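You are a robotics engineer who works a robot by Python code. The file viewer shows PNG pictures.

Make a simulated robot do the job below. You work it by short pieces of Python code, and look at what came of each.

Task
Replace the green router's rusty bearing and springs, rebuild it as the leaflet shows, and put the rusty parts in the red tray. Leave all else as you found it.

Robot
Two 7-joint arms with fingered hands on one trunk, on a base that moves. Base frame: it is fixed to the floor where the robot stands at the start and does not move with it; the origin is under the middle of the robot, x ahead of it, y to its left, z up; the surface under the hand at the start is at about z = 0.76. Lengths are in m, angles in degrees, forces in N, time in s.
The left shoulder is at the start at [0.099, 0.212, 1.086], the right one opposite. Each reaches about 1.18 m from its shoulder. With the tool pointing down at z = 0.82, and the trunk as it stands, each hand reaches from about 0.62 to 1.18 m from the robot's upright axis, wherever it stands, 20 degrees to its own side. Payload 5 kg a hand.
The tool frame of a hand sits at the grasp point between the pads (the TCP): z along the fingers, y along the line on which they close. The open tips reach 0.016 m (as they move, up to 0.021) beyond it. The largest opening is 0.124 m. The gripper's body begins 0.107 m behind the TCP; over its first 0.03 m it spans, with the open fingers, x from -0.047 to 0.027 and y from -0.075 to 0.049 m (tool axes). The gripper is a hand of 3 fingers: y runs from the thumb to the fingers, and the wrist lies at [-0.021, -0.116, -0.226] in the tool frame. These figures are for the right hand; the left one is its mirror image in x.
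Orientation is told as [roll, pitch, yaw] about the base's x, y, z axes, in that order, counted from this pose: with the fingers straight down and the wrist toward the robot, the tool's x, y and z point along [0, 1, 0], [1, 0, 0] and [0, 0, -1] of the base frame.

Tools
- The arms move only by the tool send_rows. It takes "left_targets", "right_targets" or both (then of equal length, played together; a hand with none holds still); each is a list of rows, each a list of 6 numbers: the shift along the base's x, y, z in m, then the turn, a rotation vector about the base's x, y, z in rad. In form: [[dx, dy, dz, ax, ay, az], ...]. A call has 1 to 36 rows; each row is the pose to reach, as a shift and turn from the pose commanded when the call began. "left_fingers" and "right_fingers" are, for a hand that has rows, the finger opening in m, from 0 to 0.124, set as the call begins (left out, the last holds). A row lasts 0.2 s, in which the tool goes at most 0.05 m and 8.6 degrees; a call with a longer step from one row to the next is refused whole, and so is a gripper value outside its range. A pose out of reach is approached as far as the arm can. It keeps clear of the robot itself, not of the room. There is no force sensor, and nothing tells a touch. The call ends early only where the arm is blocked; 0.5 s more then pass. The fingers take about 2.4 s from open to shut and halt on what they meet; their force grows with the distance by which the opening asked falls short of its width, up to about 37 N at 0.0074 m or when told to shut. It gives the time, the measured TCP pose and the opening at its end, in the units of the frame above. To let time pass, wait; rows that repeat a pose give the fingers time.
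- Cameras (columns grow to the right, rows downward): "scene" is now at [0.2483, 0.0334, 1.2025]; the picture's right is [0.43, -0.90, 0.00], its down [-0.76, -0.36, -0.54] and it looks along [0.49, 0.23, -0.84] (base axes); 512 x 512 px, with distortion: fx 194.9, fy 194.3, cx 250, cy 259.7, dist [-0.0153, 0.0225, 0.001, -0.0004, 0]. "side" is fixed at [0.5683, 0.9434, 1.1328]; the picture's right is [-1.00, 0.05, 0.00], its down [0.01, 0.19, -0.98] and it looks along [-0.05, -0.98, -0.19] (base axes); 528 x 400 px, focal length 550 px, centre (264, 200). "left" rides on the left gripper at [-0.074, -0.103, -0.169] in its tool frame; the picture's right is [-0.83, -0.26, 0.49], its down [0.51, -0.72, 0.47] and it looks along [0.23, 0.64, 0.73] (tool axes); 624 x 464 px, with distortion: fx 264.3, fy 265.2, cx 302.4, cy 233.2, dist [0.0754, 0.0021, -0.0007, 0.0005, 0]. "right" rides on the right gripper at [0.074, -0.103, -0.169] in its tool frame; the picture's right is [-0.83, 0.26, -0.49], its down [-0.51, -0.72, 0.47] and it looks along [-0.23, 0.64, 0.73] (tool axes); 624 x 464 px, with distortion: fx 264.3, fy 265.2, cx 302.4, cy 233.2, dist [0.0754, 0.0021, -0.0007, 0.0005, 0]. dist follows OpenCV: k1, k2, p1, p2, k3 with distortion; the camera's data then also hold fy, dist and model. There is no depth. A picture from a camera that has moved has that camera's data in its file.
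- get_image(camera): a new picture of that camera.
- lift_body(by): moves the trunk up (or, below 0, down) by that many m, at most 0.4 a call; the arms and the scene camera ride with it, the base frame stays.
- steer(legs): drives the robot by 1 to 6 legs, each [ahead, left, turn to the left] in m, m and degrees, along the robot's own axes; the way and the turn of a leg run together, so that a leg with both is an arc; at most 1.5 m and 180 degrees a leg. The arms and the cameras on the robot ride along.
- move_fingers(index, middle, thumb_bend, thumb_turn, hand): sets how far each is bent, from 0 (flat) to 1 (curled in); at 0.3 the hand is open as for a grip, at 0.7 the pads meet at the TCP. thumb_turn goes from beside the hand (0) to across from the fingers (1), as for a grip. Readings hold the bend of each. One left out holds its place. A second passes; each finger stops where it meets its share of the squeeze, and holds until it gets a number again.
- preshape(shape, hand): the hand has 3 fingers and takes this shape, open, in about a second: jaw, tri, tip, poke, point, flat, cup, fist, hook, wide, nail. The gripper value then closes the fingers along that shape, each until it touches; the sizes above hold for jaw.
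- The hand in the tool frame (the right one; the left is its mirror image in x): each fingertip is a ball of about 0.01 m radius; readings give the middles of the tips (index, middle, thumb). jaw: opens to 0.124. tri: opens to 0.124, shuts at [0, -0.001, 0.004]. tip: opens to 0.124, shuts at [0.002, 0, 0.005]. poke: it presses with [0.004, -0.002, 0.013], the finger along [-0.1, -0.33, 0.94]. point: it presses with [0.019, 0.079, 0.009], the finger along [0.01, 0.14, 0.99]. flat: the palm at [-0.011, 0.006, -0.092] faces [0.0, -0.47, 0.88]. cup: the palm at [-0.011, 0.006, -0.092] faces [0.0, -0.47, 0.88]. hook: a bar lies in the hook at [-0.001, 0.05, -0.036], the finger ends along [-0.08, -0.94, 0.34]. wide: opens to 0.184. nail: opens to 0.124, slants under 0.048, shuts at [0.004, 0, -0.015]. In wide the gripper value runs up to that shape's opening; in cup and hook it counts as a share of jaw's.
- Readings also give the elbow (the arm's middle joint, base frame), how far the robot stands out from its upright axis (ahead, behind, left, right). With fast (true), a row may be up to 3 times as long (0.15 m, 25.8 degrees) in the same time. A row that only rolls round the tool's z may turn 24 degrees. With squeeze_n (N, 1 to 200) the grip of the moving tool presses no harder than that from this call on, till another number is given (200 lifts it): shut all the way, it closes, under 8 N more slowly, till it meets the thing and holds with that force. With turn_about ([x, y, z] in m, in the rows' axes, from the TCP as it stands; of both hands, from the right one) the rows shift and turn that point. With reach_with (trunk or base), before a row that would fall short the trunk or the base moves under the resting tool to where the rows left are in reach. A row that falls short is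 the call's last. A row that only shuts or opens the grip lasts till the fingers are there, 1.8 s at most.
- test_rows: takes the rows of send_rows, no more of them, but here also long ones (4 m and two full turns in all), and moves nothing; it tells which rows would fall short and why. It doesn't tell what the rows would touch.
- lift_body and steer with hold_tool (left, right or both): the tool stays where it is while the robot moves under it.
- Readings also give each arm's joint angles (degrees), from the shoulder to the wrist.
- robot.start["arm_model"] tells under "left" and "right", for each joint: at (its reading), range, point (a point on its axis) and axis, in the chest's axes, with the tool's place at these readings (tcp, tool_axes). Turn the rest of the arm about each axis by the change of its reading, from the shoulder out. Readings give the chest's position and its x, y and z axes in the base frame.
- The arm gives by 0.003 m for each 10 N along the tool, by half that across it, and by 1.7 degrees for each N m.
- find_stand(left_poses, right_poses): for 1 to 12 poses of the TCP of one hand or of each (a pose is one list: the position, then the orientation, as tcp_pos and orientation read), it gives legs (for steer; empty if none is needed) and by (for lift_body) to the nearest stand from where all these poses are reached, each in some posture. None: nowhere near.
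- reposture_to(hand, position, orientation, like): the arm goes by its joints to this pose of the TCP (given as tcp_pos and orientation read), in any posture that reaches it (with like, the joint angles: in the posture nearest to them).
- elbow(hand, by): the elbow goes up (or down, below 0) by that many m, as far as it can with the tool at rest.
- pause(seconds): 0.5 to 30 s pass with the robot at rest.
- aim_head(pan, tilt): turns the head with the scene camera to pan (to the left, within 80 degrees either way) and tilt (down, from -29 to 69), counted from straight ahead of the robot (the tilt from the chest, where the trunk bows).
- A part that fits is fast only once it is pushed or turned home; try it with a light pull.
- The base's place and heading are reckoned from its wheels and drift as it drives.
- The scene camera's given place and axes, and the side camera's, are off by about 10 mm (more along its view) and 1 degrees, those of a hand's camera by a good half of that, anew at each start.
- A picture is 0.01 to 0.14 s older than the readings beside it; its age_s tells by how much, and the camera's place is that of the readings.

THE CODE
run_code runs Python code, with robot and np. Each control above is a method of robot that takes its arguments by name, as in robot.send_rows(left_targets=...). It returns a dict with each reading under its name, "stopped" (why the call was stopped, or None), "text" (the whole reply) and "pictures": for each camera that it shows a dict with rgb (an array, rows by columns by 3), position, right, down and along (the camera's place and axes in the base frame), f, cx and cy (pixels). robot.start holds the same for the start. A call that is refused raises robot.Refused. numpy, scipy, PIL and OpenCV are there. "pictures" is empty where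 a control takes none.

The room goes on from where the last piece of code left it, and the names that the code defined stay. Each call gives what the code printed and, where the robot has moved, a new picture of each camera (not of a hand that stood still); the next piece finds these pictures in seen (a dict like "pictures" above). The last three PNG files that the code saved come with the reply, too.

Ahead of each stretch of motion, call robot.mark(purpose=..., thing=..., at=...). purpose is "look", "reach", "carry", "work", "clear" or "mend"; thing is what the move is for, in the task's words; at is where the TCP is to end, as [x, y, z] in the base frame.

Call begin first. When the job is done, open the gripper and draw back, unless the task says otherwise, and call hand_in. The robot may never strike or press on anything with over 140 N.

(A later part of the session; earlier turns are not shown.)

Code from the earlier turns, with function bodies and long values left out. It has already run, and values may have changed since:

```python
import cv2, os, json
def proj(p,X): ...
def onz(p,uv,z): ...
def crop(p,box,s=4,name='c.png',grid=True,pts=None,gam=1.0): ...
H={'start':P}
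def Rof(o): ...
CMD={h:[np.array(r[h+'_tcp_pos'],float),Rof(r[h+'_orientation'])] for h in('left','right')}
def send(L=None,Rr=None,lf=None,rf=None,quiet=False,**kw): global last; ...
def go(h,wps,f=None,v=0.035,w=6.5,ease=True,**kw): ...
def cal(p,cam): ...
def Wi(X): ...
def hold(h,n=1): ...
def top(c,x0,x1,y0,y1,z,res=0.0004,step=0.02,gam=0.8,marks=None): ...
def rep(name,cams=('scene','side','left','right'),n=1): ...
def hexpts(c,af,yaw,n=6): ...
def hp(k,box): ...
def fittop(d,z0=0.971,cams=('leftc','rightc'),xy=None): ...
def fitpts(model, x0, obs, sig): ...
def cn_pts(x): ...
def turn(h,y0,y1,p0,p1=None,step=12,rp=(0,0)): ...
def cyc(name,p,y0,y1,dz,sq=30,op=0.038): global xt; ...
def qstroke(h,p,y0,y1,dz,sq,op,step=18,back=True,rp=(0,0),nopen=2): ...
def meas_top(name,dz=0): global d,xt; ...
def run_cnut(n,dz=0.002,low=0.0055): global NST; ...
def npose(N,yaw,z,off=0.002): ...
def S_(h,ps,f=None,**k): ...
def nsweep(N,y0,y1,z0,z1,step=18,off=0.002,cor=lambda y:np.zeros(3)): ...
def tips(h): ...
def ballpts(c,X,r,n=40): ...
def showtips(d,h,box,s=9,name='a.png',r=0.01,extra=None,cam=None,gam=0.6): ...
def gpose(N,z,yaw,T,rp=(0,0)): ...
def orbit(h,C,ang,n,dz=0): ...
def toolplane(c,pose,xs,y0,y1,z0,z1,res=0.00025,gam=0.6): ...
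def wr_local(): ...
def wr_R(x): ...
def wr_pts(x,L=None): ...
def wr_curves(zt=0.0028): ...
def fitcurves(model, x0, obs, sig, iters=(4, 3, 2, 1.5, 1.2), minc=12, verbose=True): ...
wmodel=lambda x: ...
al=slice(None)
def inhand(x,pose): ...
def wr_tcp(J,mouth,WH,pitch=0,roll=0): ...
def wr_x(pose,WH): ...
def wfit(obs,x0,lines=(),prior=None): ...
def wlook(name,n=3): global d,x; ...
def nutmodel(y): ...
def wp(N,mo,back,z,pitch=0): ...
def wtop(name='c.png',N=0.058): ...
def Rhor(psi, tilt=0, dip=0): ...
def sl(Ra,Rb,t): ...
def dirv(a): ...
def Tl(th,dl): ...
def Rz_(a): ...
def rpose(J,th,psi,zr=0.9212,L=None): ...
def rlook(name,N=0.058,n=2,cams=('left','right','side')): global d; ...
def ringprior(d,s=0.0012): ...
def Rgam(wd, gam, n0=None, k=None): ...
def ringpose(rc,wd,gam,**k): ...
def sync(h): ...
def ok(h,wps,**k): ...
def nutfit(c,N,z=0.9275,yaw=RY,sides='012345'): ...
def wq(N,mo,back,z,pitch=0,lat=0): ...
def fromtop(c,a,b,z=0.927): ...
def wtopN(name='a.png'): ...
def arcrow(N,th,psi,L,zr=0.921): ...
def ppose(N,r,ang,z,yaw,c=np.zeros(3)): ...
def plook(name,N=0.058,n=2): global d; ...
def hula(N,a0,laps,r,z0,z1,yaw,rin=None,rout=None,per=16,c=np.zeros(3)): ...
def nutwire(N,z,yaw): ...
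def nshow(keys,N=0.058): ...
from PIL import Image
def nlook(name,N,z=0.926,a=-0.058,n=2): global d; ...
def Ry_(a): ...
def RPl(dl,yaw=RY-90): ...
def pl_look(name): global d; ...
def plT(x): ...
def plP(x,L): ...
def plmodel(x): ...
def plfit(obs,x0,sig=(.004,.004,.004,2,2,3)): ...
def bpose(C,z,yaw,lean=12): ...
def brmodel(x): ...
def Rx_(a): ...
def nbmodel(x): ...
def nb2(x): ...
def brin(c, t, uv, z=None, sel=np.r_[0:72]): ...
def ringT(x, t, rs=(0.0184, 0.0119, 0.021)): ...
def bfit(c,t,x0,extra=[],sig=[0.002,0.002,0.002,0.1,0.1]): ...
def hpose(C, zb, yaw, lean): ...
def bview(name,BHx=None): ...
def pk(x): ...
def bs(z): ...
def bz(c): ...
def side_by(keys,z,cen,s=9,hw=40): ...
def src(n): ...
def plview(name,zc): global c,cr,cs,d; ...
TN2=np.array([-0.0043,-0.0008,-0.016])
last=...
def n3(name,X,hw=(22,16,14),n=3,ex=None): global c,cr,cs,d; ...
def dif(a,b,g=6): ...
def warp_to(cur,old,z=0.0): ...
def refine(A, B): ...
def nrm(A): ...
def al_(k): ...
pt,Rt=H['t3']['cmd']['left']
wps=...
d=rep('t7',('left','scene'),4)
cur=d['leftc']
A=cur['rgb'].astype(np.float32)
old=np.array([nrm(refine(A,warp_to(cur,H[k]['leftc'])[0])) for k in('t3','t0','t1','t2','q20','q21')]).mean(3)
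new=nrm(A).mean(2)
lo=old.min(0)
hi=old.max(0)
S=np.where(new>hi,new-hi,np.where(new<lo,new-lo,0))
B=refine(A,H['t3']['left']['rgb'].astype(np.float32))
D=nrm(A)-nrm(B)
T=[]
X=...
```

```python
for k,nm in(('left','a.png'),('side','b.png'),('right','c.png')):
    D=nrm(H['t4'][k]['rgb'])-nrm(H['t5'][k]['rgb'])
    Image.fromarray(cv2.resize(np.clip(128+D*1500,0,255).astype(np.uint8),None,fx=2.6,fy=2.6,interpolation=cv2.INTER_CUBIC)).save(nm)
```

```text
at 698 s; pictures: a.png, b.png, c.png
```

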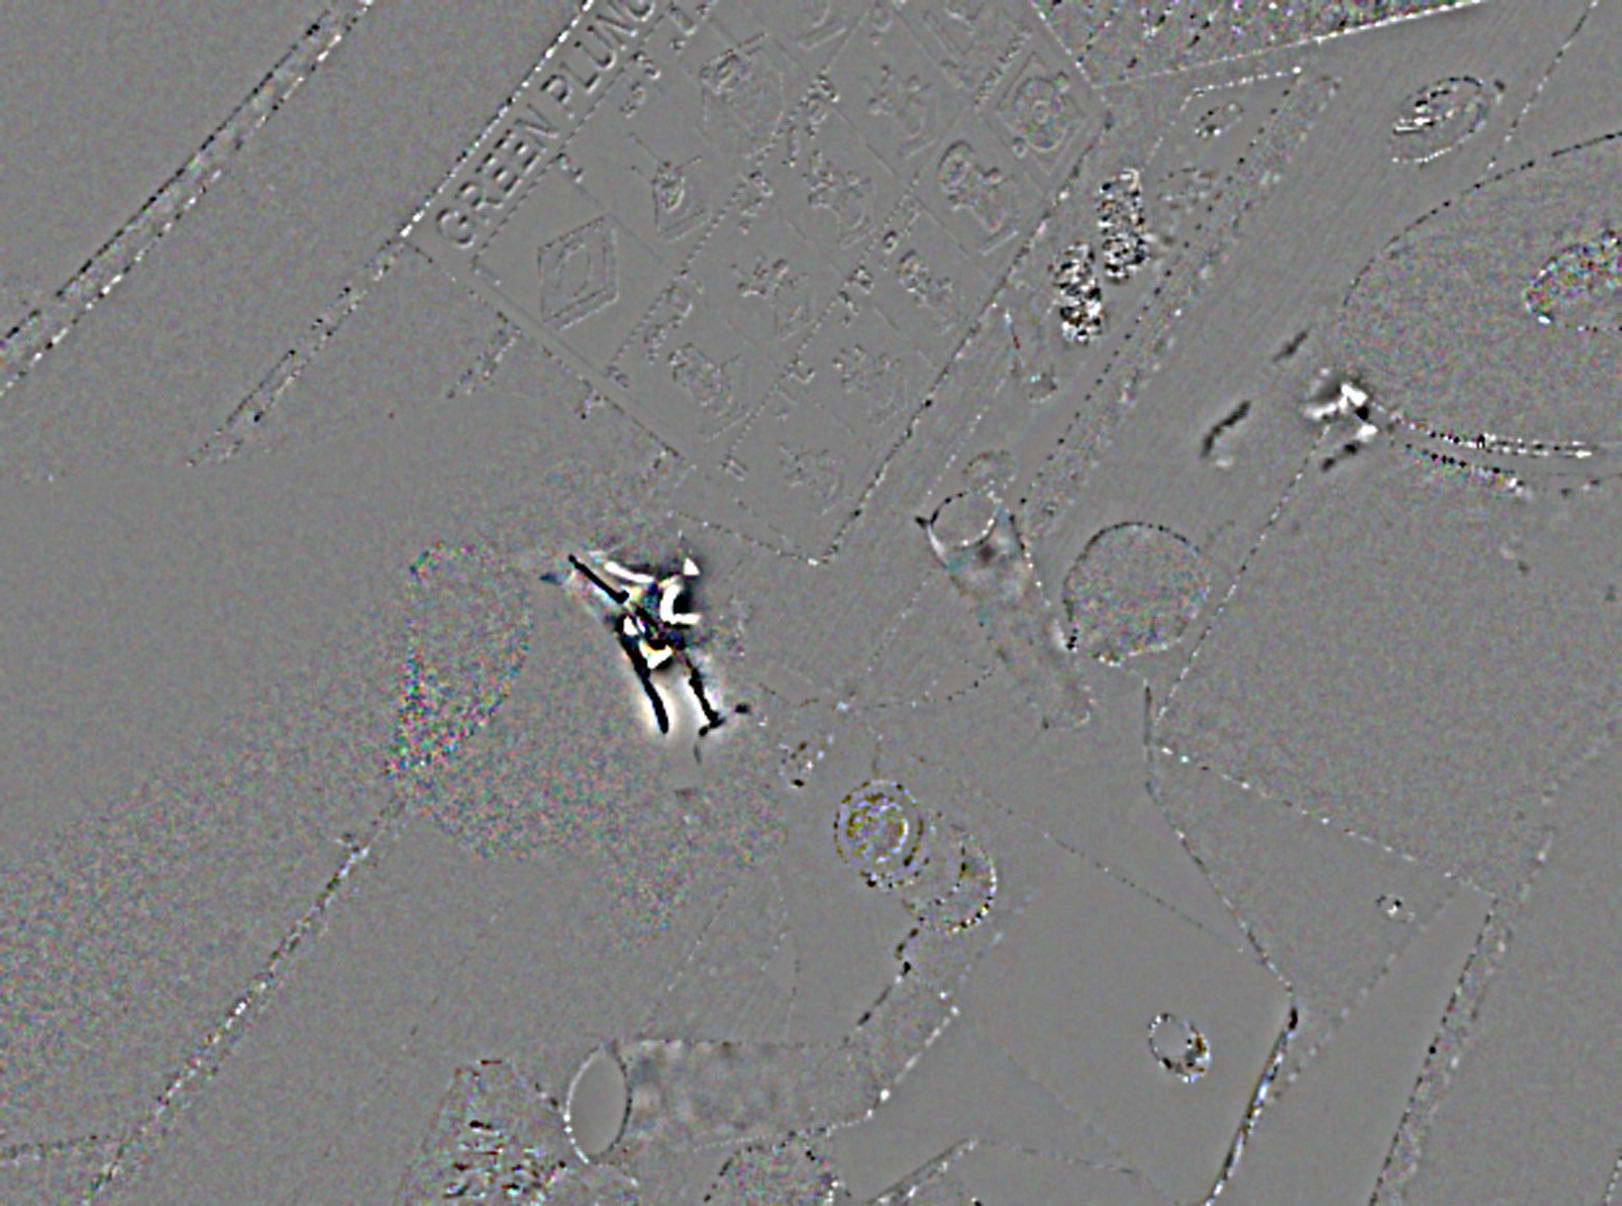

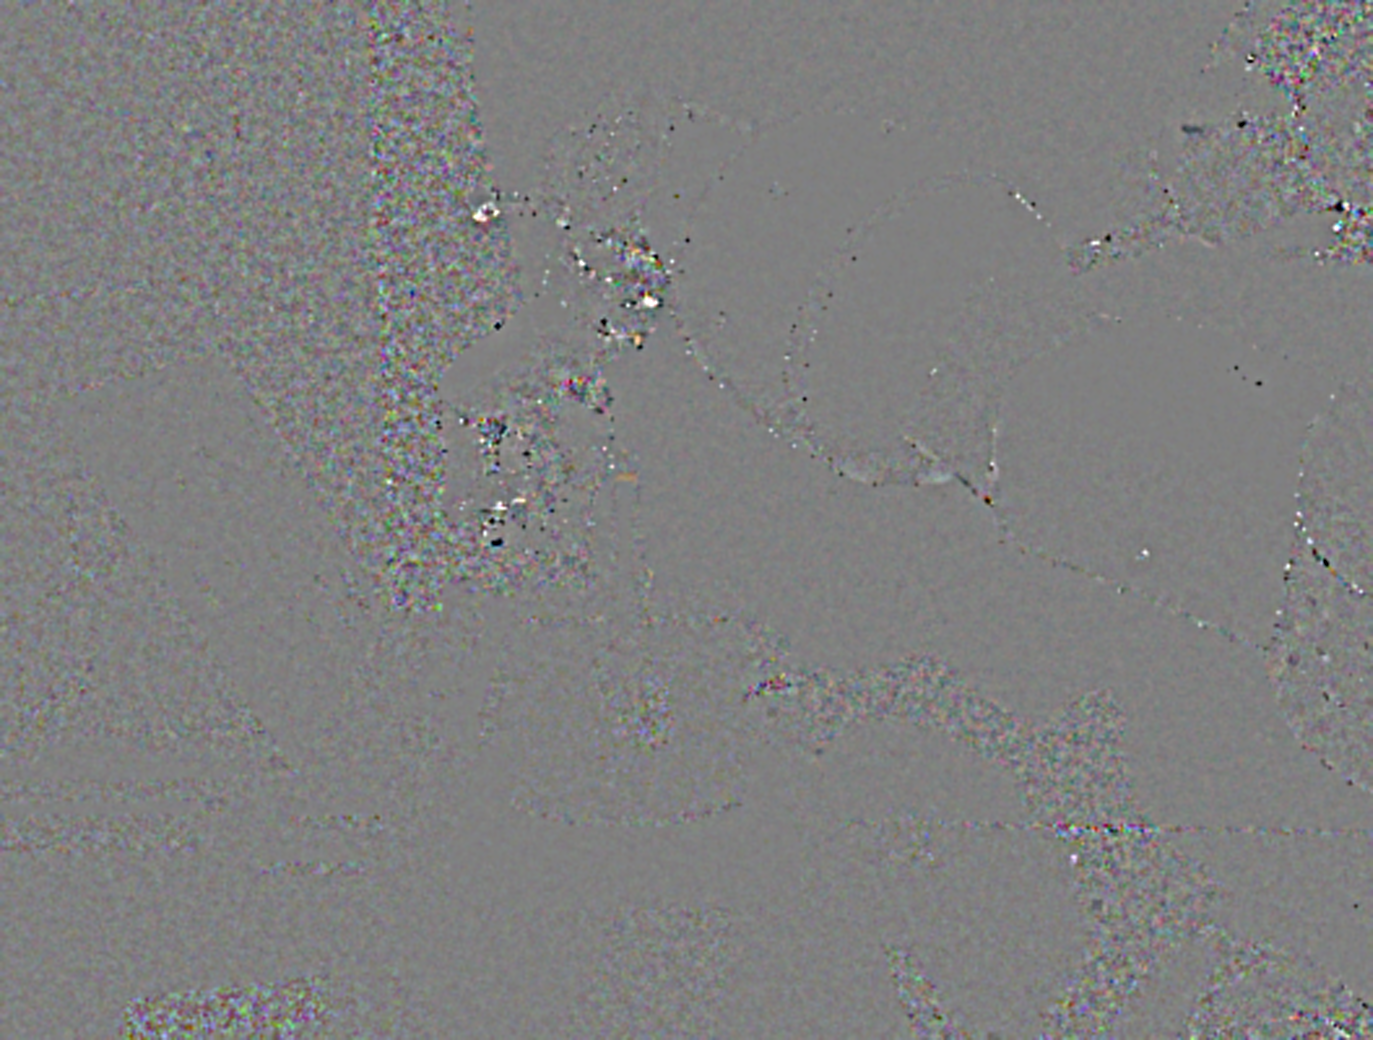

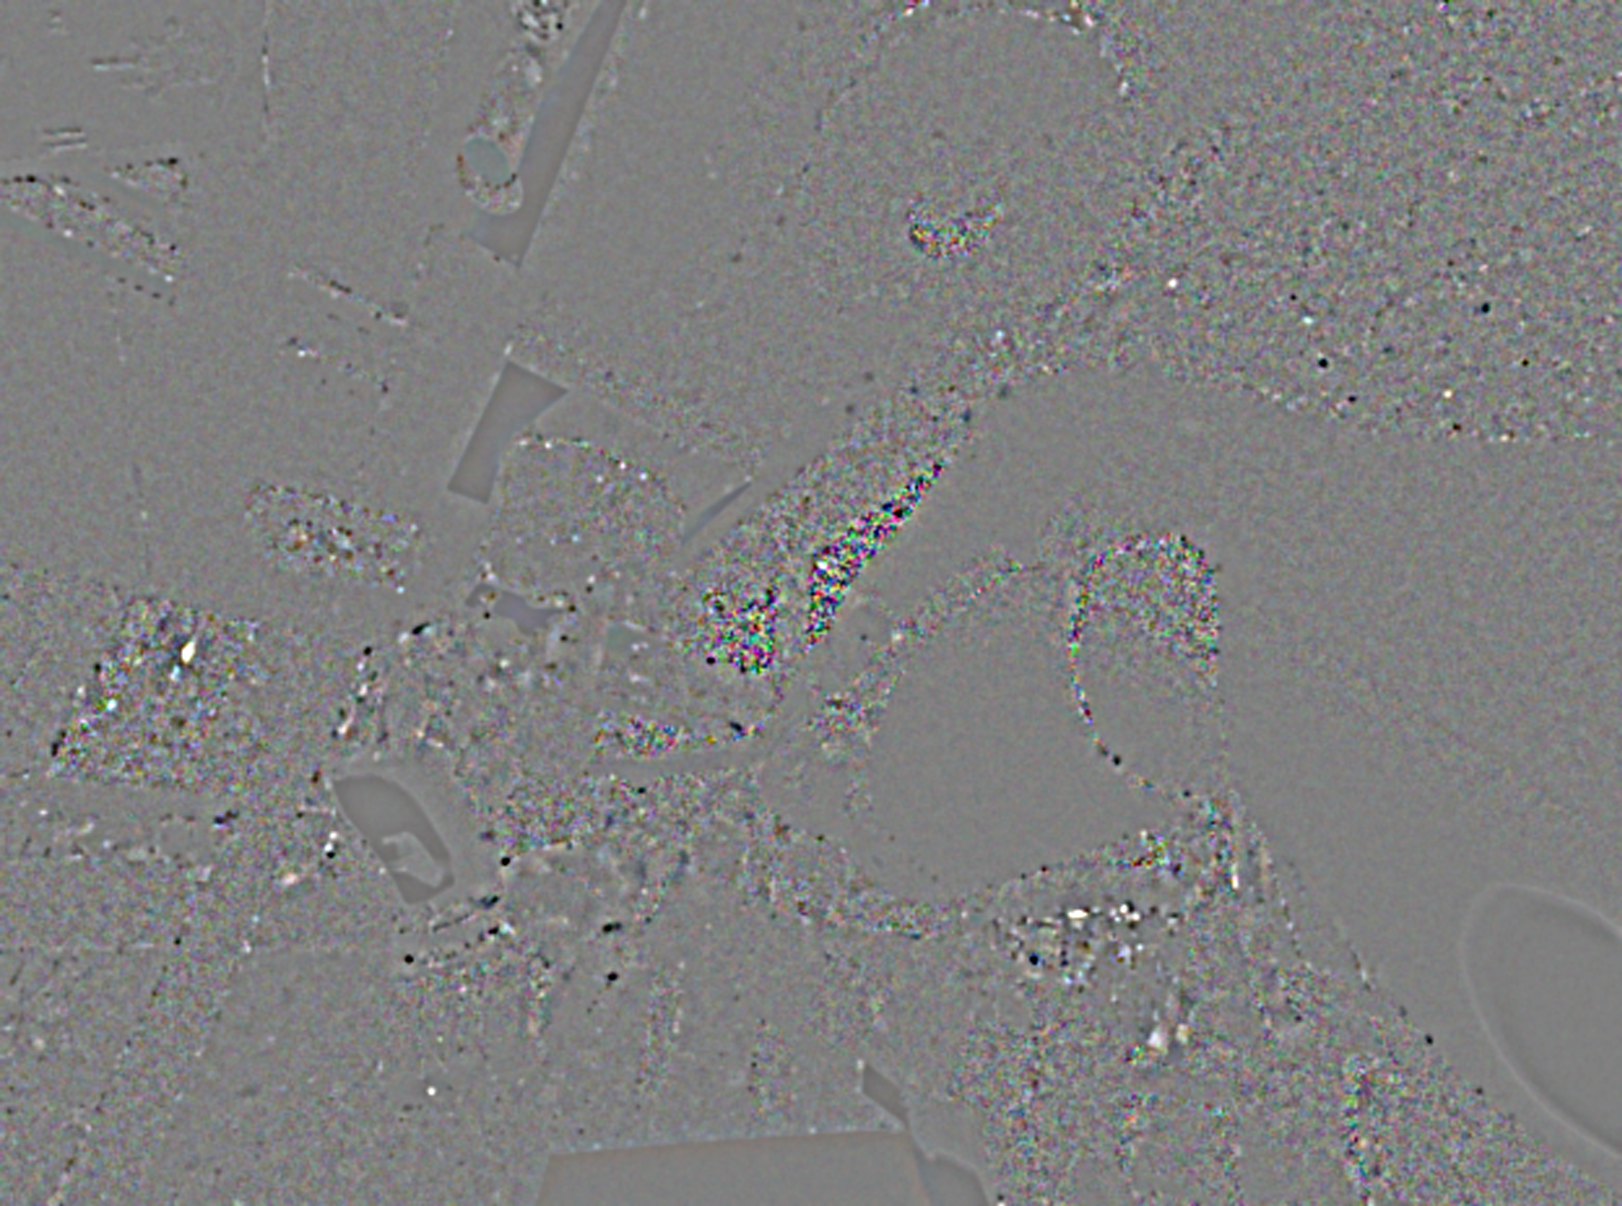

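```python
T=[crop(H[k]['scene'],(0,230,130,440),4,None,gam=0.55) for k in('r21','t6','t7')]
Image.fromarray(np.hstack(T)).save('a.png')
# what floor does the scene camera see
im=top(cal(H['t6']['scene'],'scene'),-0.3,1.3,-1.5,2.0,0.0,res=0.0022,step=0.2,gam=0.6);Image.fromarray(im).save('b.png')
im=top(H['t4']['rightc'],-0.5,1.3,-1.0,3.0,0.0,res=0.0025,step=0.2,gam=0.5);Image.fromarray(im).save('c.png')
print(list(robot.start['pictures']))
```

```text
['scene', 'right', 'left', 'side']
at 698 s; pictures: a.png, b.png, c.png
```

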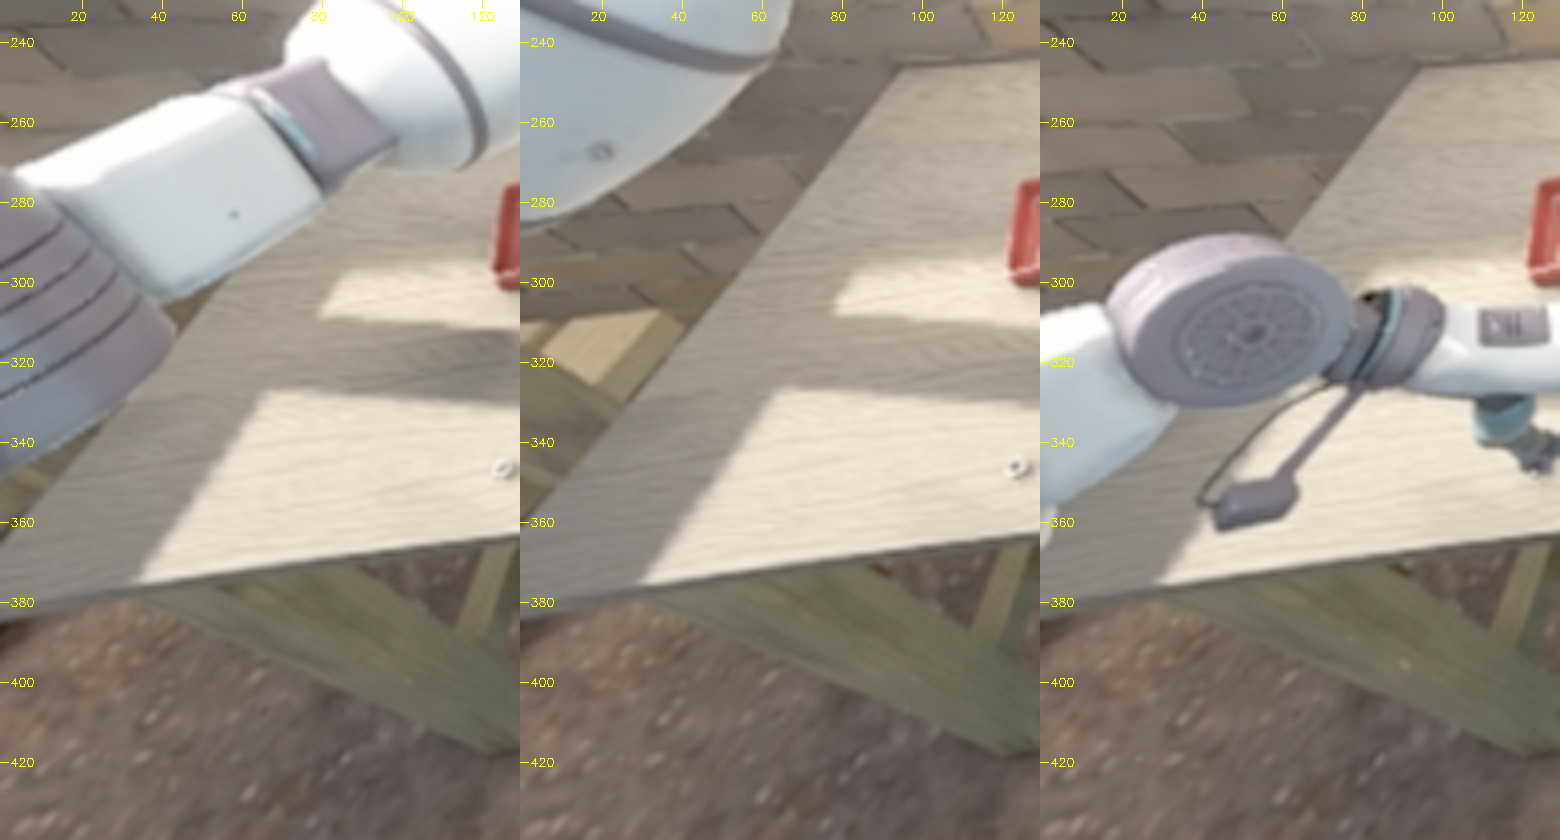

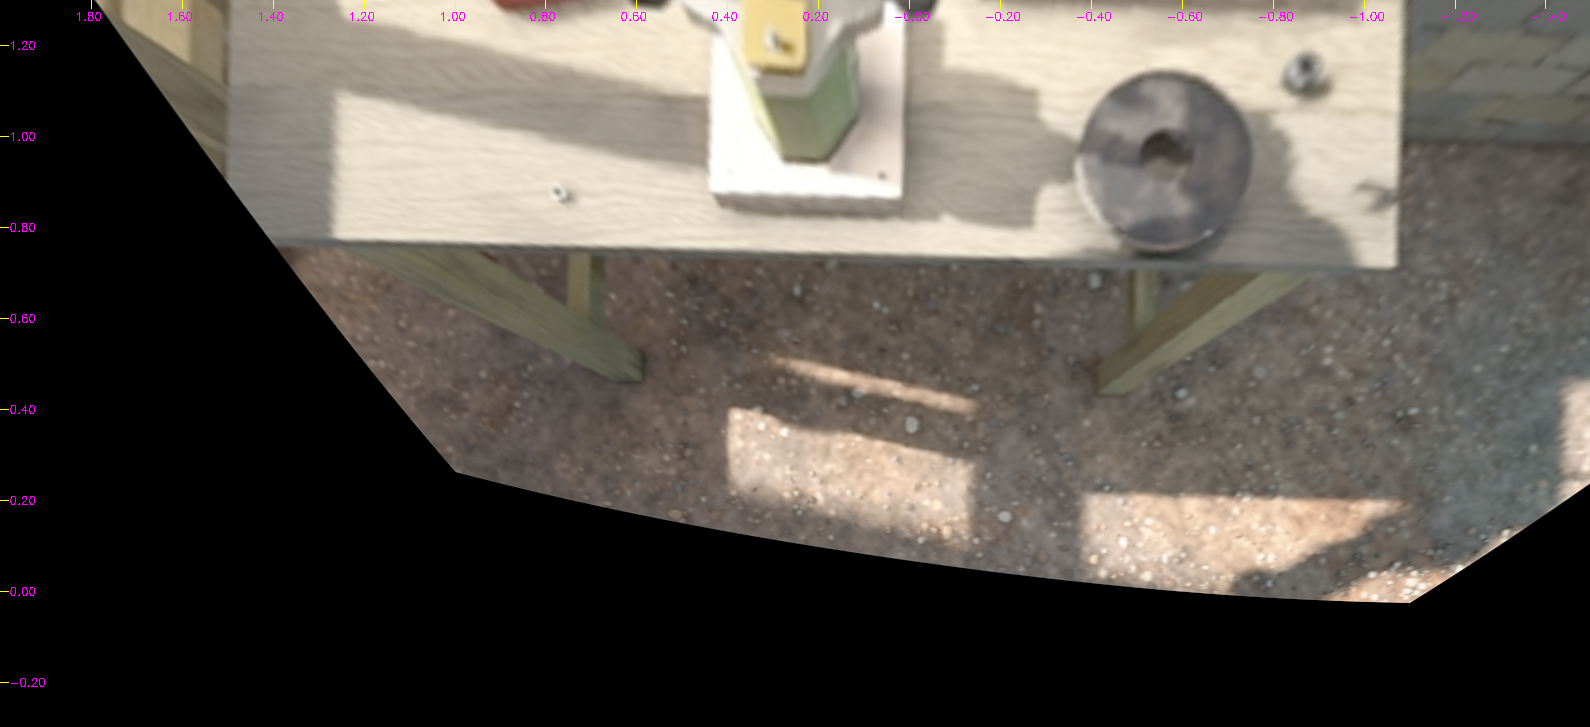

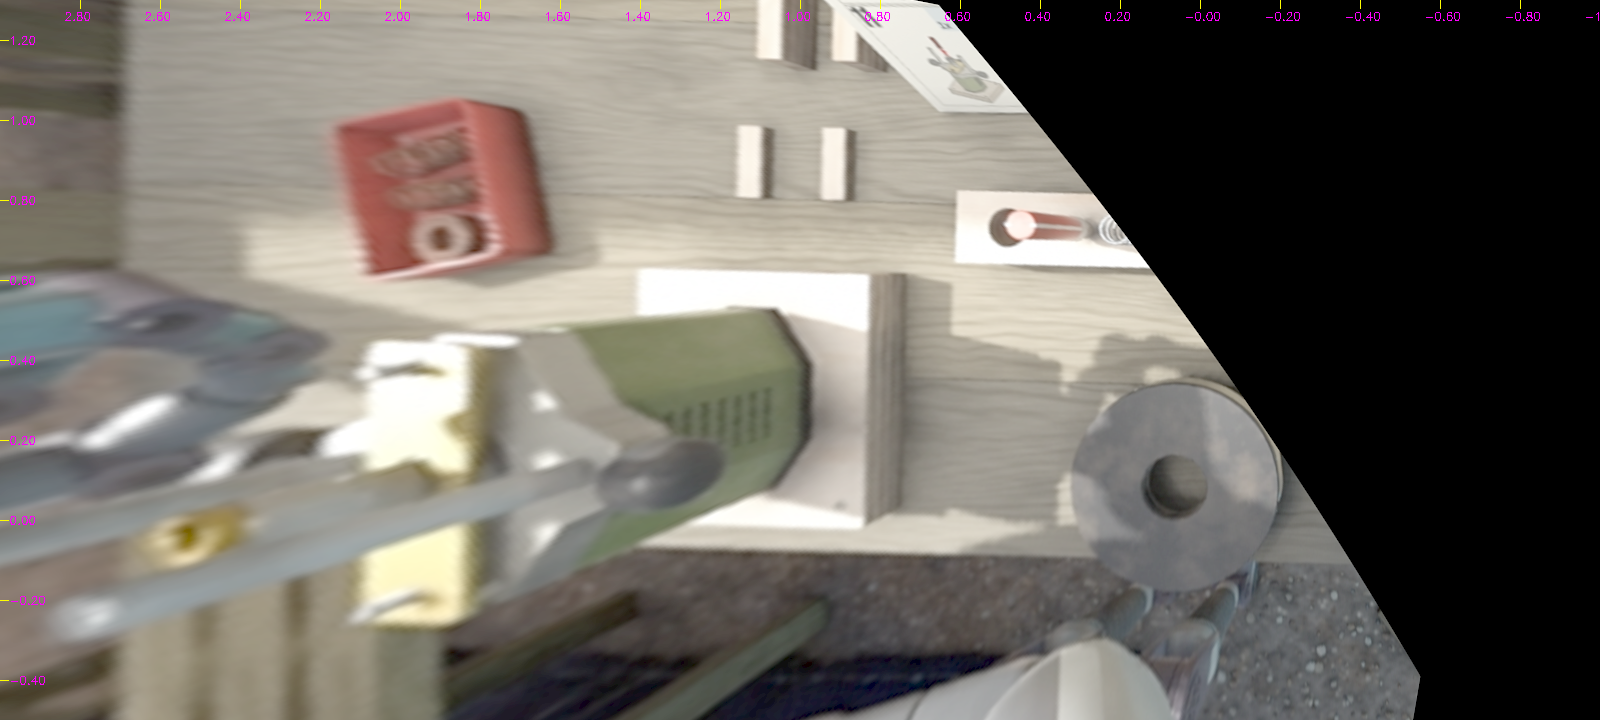

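```python
c=H['t7']['leftc']
N1=onz(c,np.array([[301.6,383.6]]),0.7669)[0]
y=fitcurves(nutmodel,np.r_[N1,12],[(c,k,al) for k in '012345'],[.001,.001,.0001,4],iters=(1.5,1.2),minc=15);print(N1,y)
N1=y[:3].copy()
TT=np.array([-0.002,-0.0003,0.0045])
pd,Rd=gpose(N1,0.7684,-72,TT);print(pd)
robot.mark(purpose='reach',thing='stud nut',at=[float(v) for v in pd])
p0,R0=CMD['left']
go('left',[(p0+[-0.002,0.03,0.022],Rd),(pd+[-0.001,0.001,0.04],Rd)],v=0.025)
last=robot.preshape(shape='tip',hand='left')
send(L=[(pd+[-0.001,0.001,z],Rd) for z in(0.04,0.038,0.035,0.031,0.027,0.023,0.019,0.016,0.014,0.013,0.0125,0.012)],lf=0.022,squeeze_n=3)
d=rep('t8',('left','side'),2);c=d['leftc'];pp,R=d['leftt']
a=showtips(d,'left',(265,245,335,315),9,None,r=0.008,extra=nutwire(N1,0.7604,y[3]))
Image.fromarray(a).save('a.png');print('nut in tool',R.T@(N1-pp))
```

```text
fit n [2, 6, 6, 6, 6, 6] med px 0.21
[0.4702 0.3319 0.7669] [ 0.471   0.3325  0.7669 12.6125]
[0.473  0.3328 0.7729]
t 699.4 stopped None
left [0.473, 0.3333, 0.8144] [0.3, -0.2, -71.7] w 0.0232 err mm [ 1.  -0.5  1.5] deg [-0.1 -0.3  0.3] 
   tips [[-0.0041, 0.0214, -0.0147], [0.0129, -0.0037, -0.0567], [-0.0036, -0.0232, -0.0161]] q [56.0, 75.6, -44.7, 114.2, 98.8, -53.3, -48.4]
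t 705.2 stopped None
left [0.4731, 0.3331, 0.7845] [0.3, -0.2, -71.7] w 0.0211 err mm [ 1.1 -0.7 -0.4] deg [-0.1 -0.3  0.3] 
   tips [[-0.0027, 0.0199, 0.0052], [0.0118, -0.0046, -0.0561], [0.0009, -0.0216, 0.0044]] q [54.2, 74.2, -45.5, 112.5, 97.7, -51.7, -50.0]
left true tcp [0.4723 0.3334 0.7853] router [-0.0901  0.2461  0.7853] dev mm [ 0.3 -0.4  0.4] deg [-0.1 -0.3  0.2]
nut in tool [-0.0016  0.0005  0.0184]
at 705 s; pictures: scene, left, side, a.png
```

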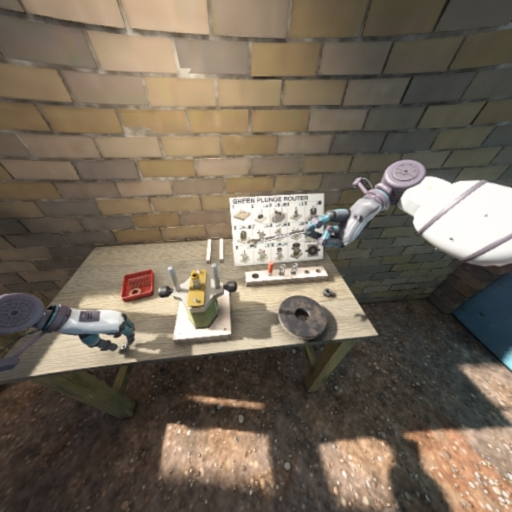

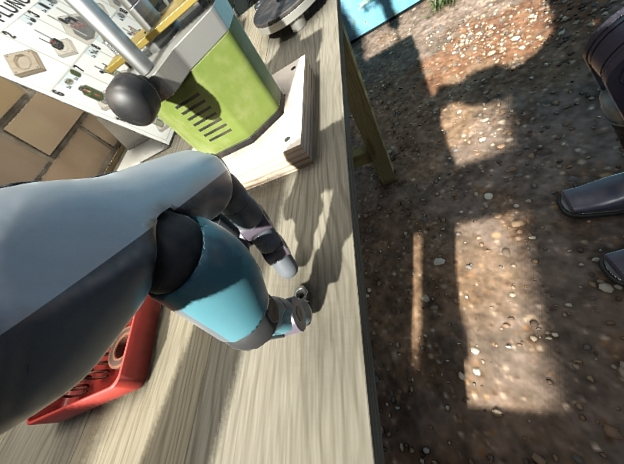

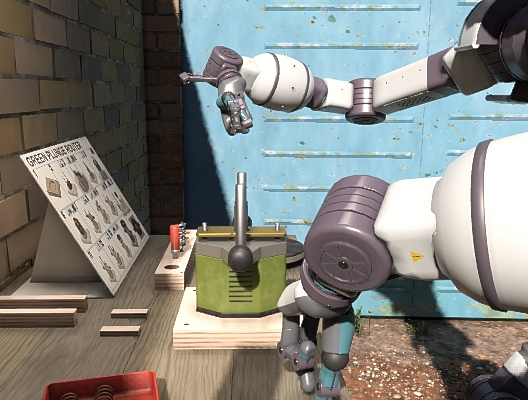

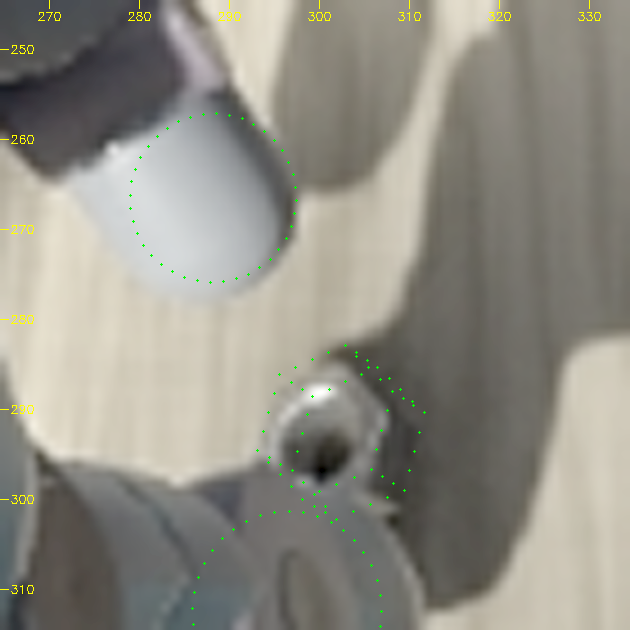

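```python
pd2=pd+[-0.0004,0.0016,-0.0018]
send(L=[(pd2+[0,0,z],Rd) for z in(0.010,0.006,0.003,0.001,0,0)])
send(L=hold('left',1),lf=0.0,squeeze_n=3)
send(L=hold('left',3))
d=rep('t9',('left',),2);a=crop(d['leftc'],(272,260,317,305),12,None,gam=0.6)
send(L=[(pd2+[0,0,z],Rd) for z in(0.002,0.006,0.011,0.016)])
d=rep('t10',('left',),2);b=crop(d['leftc'],(272,260,317,305),12,None,gam=0.6)
Image.fromarray(np.hstack([a,b])).save('a.png')
```

```text
t 706.9 stopped None
left [0.472, 0.3353, 0.7771] [0.3, -0.3, -71.7] w 0.0197 err mm [-0.6  0.9  6. ] deg [-0.2 -0.4  0.3] 
   tips [[-0.0019, 0.0189, 0.0052], [0.0118, -0.0046, -0.0561], [0.0009, -0.0216, 0.0044]] q [53.5, 73.8, -45.6, 111.9, 97.5, -51.2, -50.8]
t 707.7 stopped None
left [0.4729, 0.3332, 0.7775] [0.3, -0.8, -71.8] w 0.0007 err mm [ 0.3 -1.2  6.4] deg [-0.7 -0.5  0.2] 
   tips [[-0.0021, 0.0151, 0.0068], [0.0118, -0.0046, -0.0561], [0.0003, -0.014, 0.0045]] q [53.4, 73.8, -45.5, 111.9, 98.0, -50.9, -51.0]
t 708.4 stopped None
left [0.4722, 0.3329, 0.7766] [0.3, -0.7, -71.8] w 0.0009 err mm [-0.4 -1.5  5.5] deg [-0.6 -0.5  0.2] 
   tips [[-0.0032, 0.0101, 0.0062], [0.0122, -0.0053, -0.063], [0.0001, -0.0111, 0.0027]] q [53.5, 73.8, -45.5, 111.9, 97.8, -50.9, -51.0]
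left true tcp [0.472  0.3316 0.7772] router [-0.0903  0.2442  0.7772] dev mm [-0.5 -2.8  6.1] deg [-0.5 -0.5  0.3]
t 709.6 stopped None
left [0.4733, 0.3352, 0.7864] [0.3, -0.2, -71.9] w 0.0008 err mm [ 0.7  0.8 -0.7] deg [-0.1 -0.3  0.1] 
   tips [[-0.004, 0.0066, 0.0042], [0.0127, -0.0044, -0.0637], [0.0001, -0.0111, 0.0027]] q [54.1, 74.2, -45.1, 112.5, 97.7, -52.0, -50.0]
left true tcp [0.4726 0.3334 0.7864] router [-0.0898  0.246   0.7864] dev mm [ 0.1 -1.  -0.7] deg [-0.  -0.4  0.3]
at 710 s; pictures: scene, left, side, a.png
```

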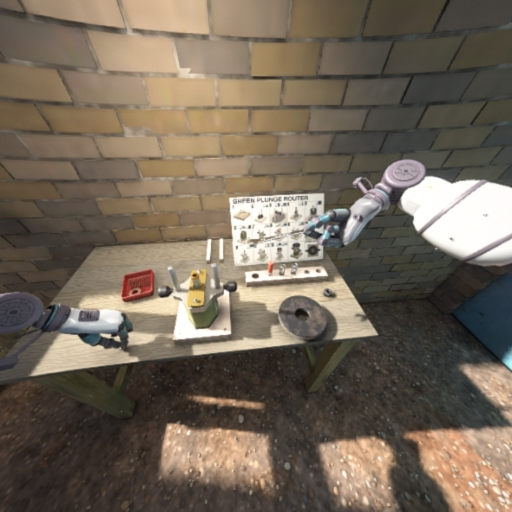

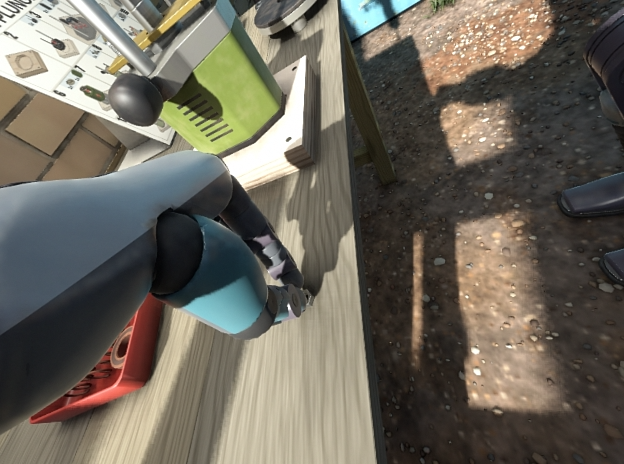

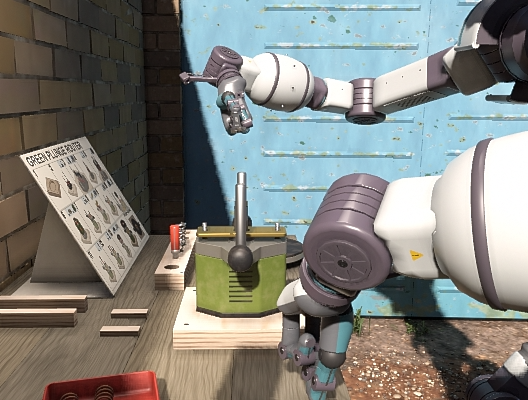

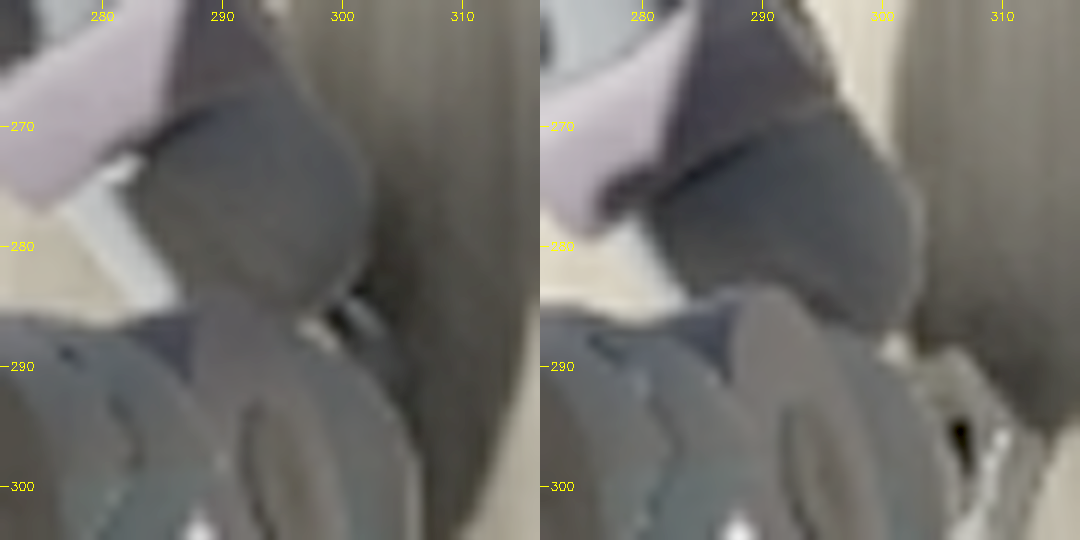

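```python
robot.mark(purpose='mend',thing='stud nut',at=[float(v) for v in gpose(N1,0.7715,-72,TN2)[0]])
send(L=[(pd2+[0,0,0.024],Rd)],quiet=True)
last=robot.preshape(shape='nail',hand='left')
pn,Rn=gpose(N1,0.7715,-72,TN2)
p0=CMD['left'][0]
send(L=[(p0+(pn+[0,0.001,0.013]-p0)*s,Rn) for s in(0.05,0.15,0.28,0.42,0.56,0.7,0.82,0.91,0.97,1)],lf=0.024,squeeze_n=12)
d=rep('t11',('left','side'),3);c=d['leftc'];pp,R=d['leftt'];N=N1
a=top(c,N[0]-0.016,N[0]+0.016,N[1]-0.016,N[1]+0.016,0.7669,res=0.00005,step=0.005,gam=0.6,marks=hexpts(N,0.013,12.6,3))
b=showtips(d,'left',(255,240,335,320),8,None,r=0.008,extra=nutwire(N,0.7604,12.6))
Image.fromarray(np.hstack([a[:640,:640],b])).save('a.png')
```

```text
t 713.7 stopped None
left [0.4764, 0.3343, 0.7701] [0.3, -0.2, -71.8] w 0.0232 err mm [1.1 0.3 1.6] deg [-0.1 -0.3  0.2] 
   tips [[-0.0053, 0.02, -0.0153], [0.0126, -0.0045, -0.0575], [-0.0034, -0.0231, -0.0165]] q [53.2, 72.9, -45.3, 111.0, 97.0, -51.5, -51.1]
left true tcp [0.4764 0.3335 0.7688] router [-0.086   0.2462  0.7688] dev mm [ 1.1 -0.5  0.3] deg [-0.1 -0.4  0.2]
at 714 s; pictures: scene, left, side, a.png
```

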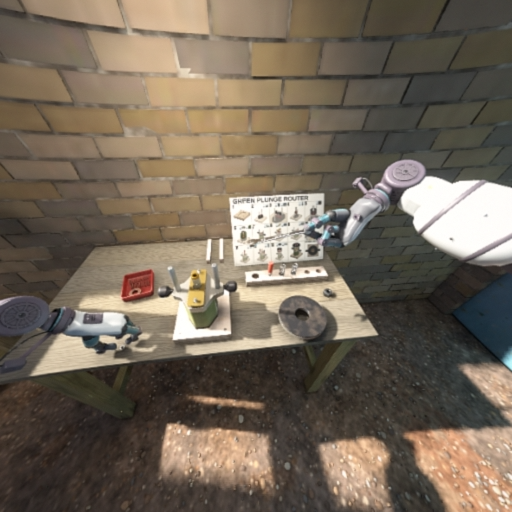

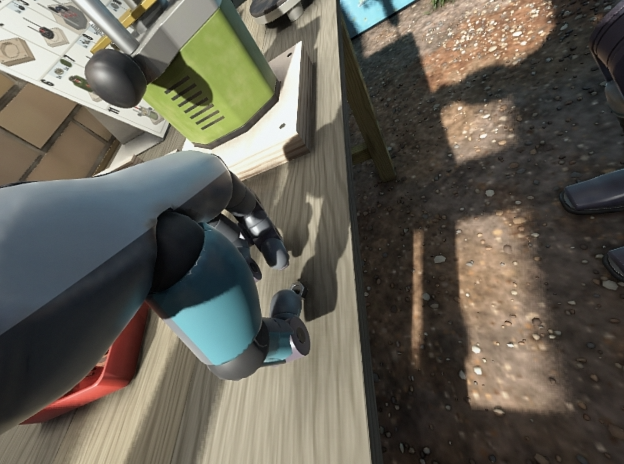

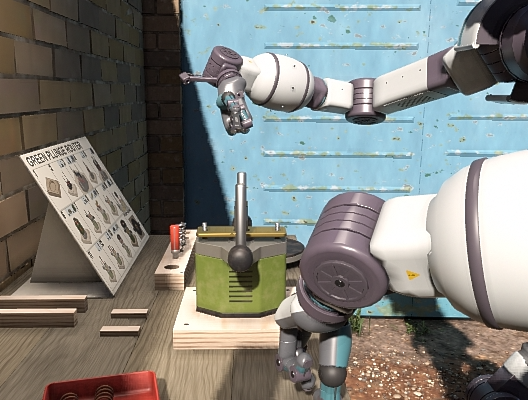

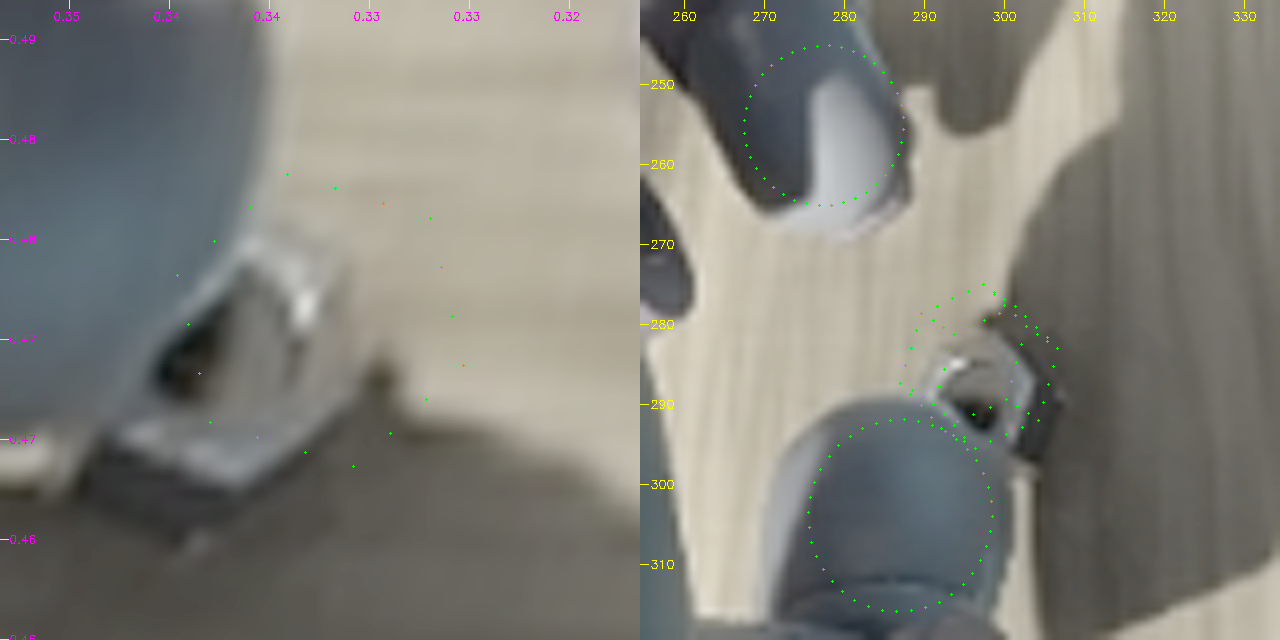

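```python
N1=np.array([0.4695,0.3372,0.7669])
def gp2(N,z,yaw,pitch=0,T=TN2):
    R=Rof([0,0,yaw])@Rx_(pitch);return np.r_[N[:2],z]-R@T,R
print((gp2(N1,0.77,-73,2)[1]@np.array([[0,0.014,0],[0,-0.014,0]]).T).T)
pn,Rn=gp2(N1,0.7715,-73,-2);pn=pn+[-0.0007,0.0002,0]
send(L=[(pn+[0,0,z],Rn) for z in(0.011,0.008,0.005,0.003,0.002)])
d=rep('t12',('left',),3);c=d['leftc'];pp,R=d['leftt'];N=N1
a=top(c,N[0]-0.016,N[0]+0.016,N[1]-0.016,N[1]+0.016,0.7669,res=0.00005,step=0.005,gam=0.6,marks=hexpts(N,0.013,10,3))
b=showtips(d,'left',(255,240,335,320),8,None,r=0.008,extra=nutwire(N,0.7604,10))
Image.fromarray(np.hstack([a[:640,:640],b])).save('a.png');print('nut in tool',R.T@(N1-pp))
for t_ in last['left_fingertips']: print(pp+R@np.array(t_))
```

```text
[[ 0.0041 -0.0134 -0.0005]
 [-0.0041  0.0134  0.0005]]
t 714.9 stopped None
left [0.474, 0.3368, 0.7572] [0.0, -1.7, -72.8] w 0.0237 err mm [ 0.7 -0.6 -0.3] deg [0.3 0.1 0.2] 
   tips [[-0.0058, 0.0225, -0.0149], [0.0133, -0.0053, -0.0563], [-0.0033, -0.0224, -0.0173]] q [51.7, 72.7, -45.0, 109.5, 99.7, -50.5, -55.3]
left true tcp [0.4735 0.3367 0.7568] router [-0.0889  0.2493  0.7568] dev mm [ 0.2 -0.7 -0.7] deg [ 0.3 -0.1  0.2]
nut in tool [-0.0037 -0.0014 -0.0101]
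[0.4745 0.3139 0.7724]
[0.484  0.3473 0.813 ]
[0.4636 0.3576 0.7734]
at 715 s; pictures: scene, left, side, a.png
```

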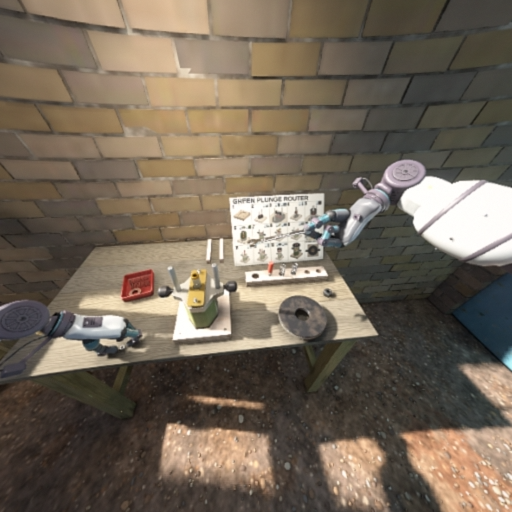

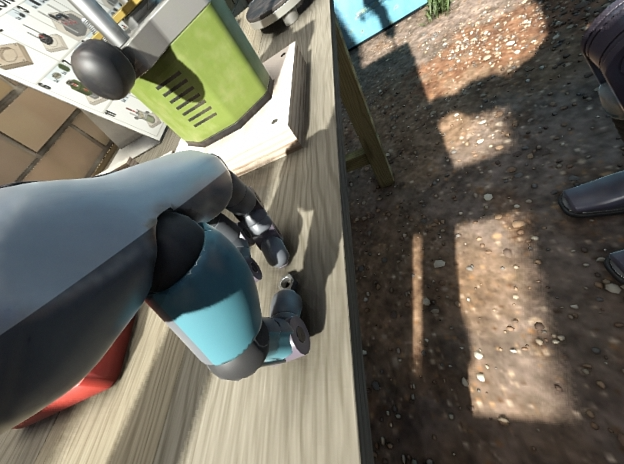

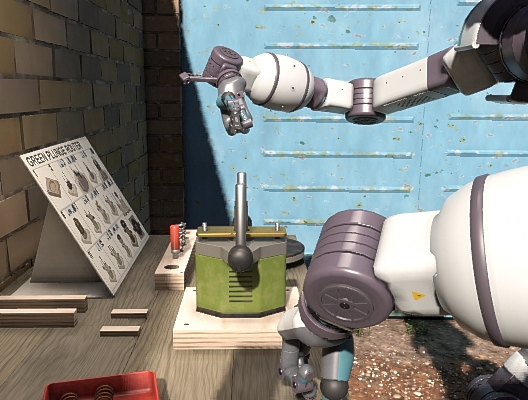

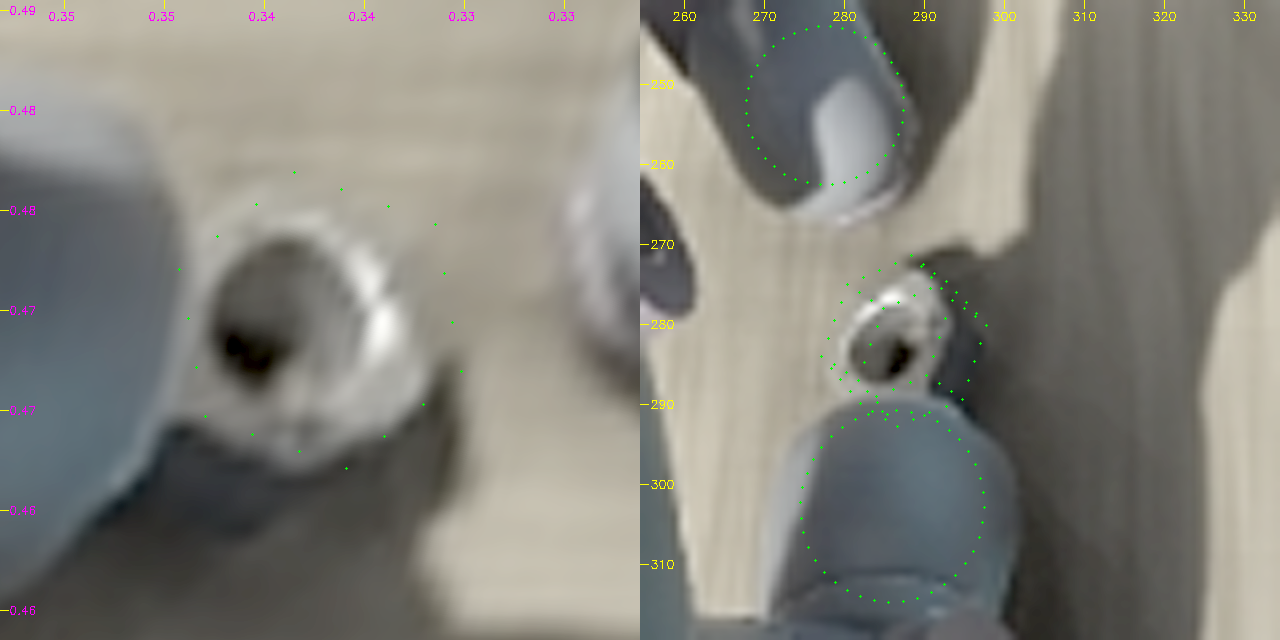

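```python
pn2,Rn2=gp2(N1+[0.0002,0.0014,0],0.7715,-78,-2);pn2=pn2+[0.0001,0.0004,-0.0028]
send(L=[(pn2+[0,0,0.003],Rn2),(pn2+[0,0,0.001],Rn2),(pn2,Rn2)])
send(L=hold('left',1),lf=0.0,squeeze_n=12)
send(L=hold('left',2))
d=rep('t13',('left',),2);a=crop(d['leftc'],(265,258,305,298),10,None,gam=0.6)
send(L=[(pn2+[0,0,z],Rn2) for z in(0.003,0.009,0.017)])
d=rep('t14',('left',),2);b=crop(d['leftc'],(265,258,305,298),10,None,gam=0.6)
Image.fromarray(np.hstack([a,b]+[crop(H[k]['leftc'],(265,258,305,298),10,None,gam=0.6) for k in('t3','q19')])).save('a.png')
```

```text
t 716.0 stopped None
left [0.4752, 0.3358, 0.7544] [0.1, -2.1, -77.6] w 0.0247 err mm [ 0.9 -2.8  1.7] deg [-0.1 -0.1  0.4] 
   tips [[-0.0058, 0.0225, -0.0149], [0.0133, -0.0053, -0.0563], [-0.0033, -0.0224, -0.0173]] q [52.3, 71.3, -44.8, 107.7, 101.8, -54.0, -61.2]
t 716.8 stopped None
left [0.4756, 0.336, 0.7547] [0.1, -2.1, -77.6] w 0.0131 err mm [ 1.3 -2.6  2. ] deg [-0.1 -0.1  0.4] 
   tips [[-0.006, 0.0141, -0.0153], [0.0133, -0.0053, -0.0563], [-0.003, -0.018, -0.0157]] q [52.3, 71.3, -44.8, 107.7, 101.8, -54.0, -61.2]
t 717.7 stopped None
left [0.4761, 0.3383, 0.7545] [0.3, -2.1, -77.7] w 0.0077 err mm [ 1.8 -0.3  1.8] deg [-0.  -0.3  0.3] 
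   tips [[-0.006, 0.0121, -0.0147], [0.0131, -0.0036, -0.0632], [-0.0029, -0.0161, -0.0177]] q [52.3, 71.3, -44.7, 107.6, 101.8, -54.0, -61.2]
left true tcp [0.4759 0.3364 0.7543] router [-0.0866  0.2492  0.7543] dev mm [ 1.6 -2.2  1.6] deg [-0.  -0.3  0.5]
t 718.8 stopped None
left [0.474, 0.3382, 0.7707] [0.3, -2.0, -77.6] w 0.0034 err mm [-0.3 -0.4  1. ] deg [ 0.1 -0.3  0.4] 
   tips [[-0.006, 0.011, -0.0136], [0.0133, -0.0047, -0.0662], [-0.0034, -0.0167, -0.0165]] q [52.6, 72.3, -44.0, 108.9, 102.4, -54.6, -60.3]
left true tcp [0.4729 0.3381 0.7704] router [-0.0897  0.2508  0.7704] dev mm [-1.4 -0.4  0.7] deg [ 0.  -0.3  0.6]
at 719 s; pictures: scene, left, side, a.png
```

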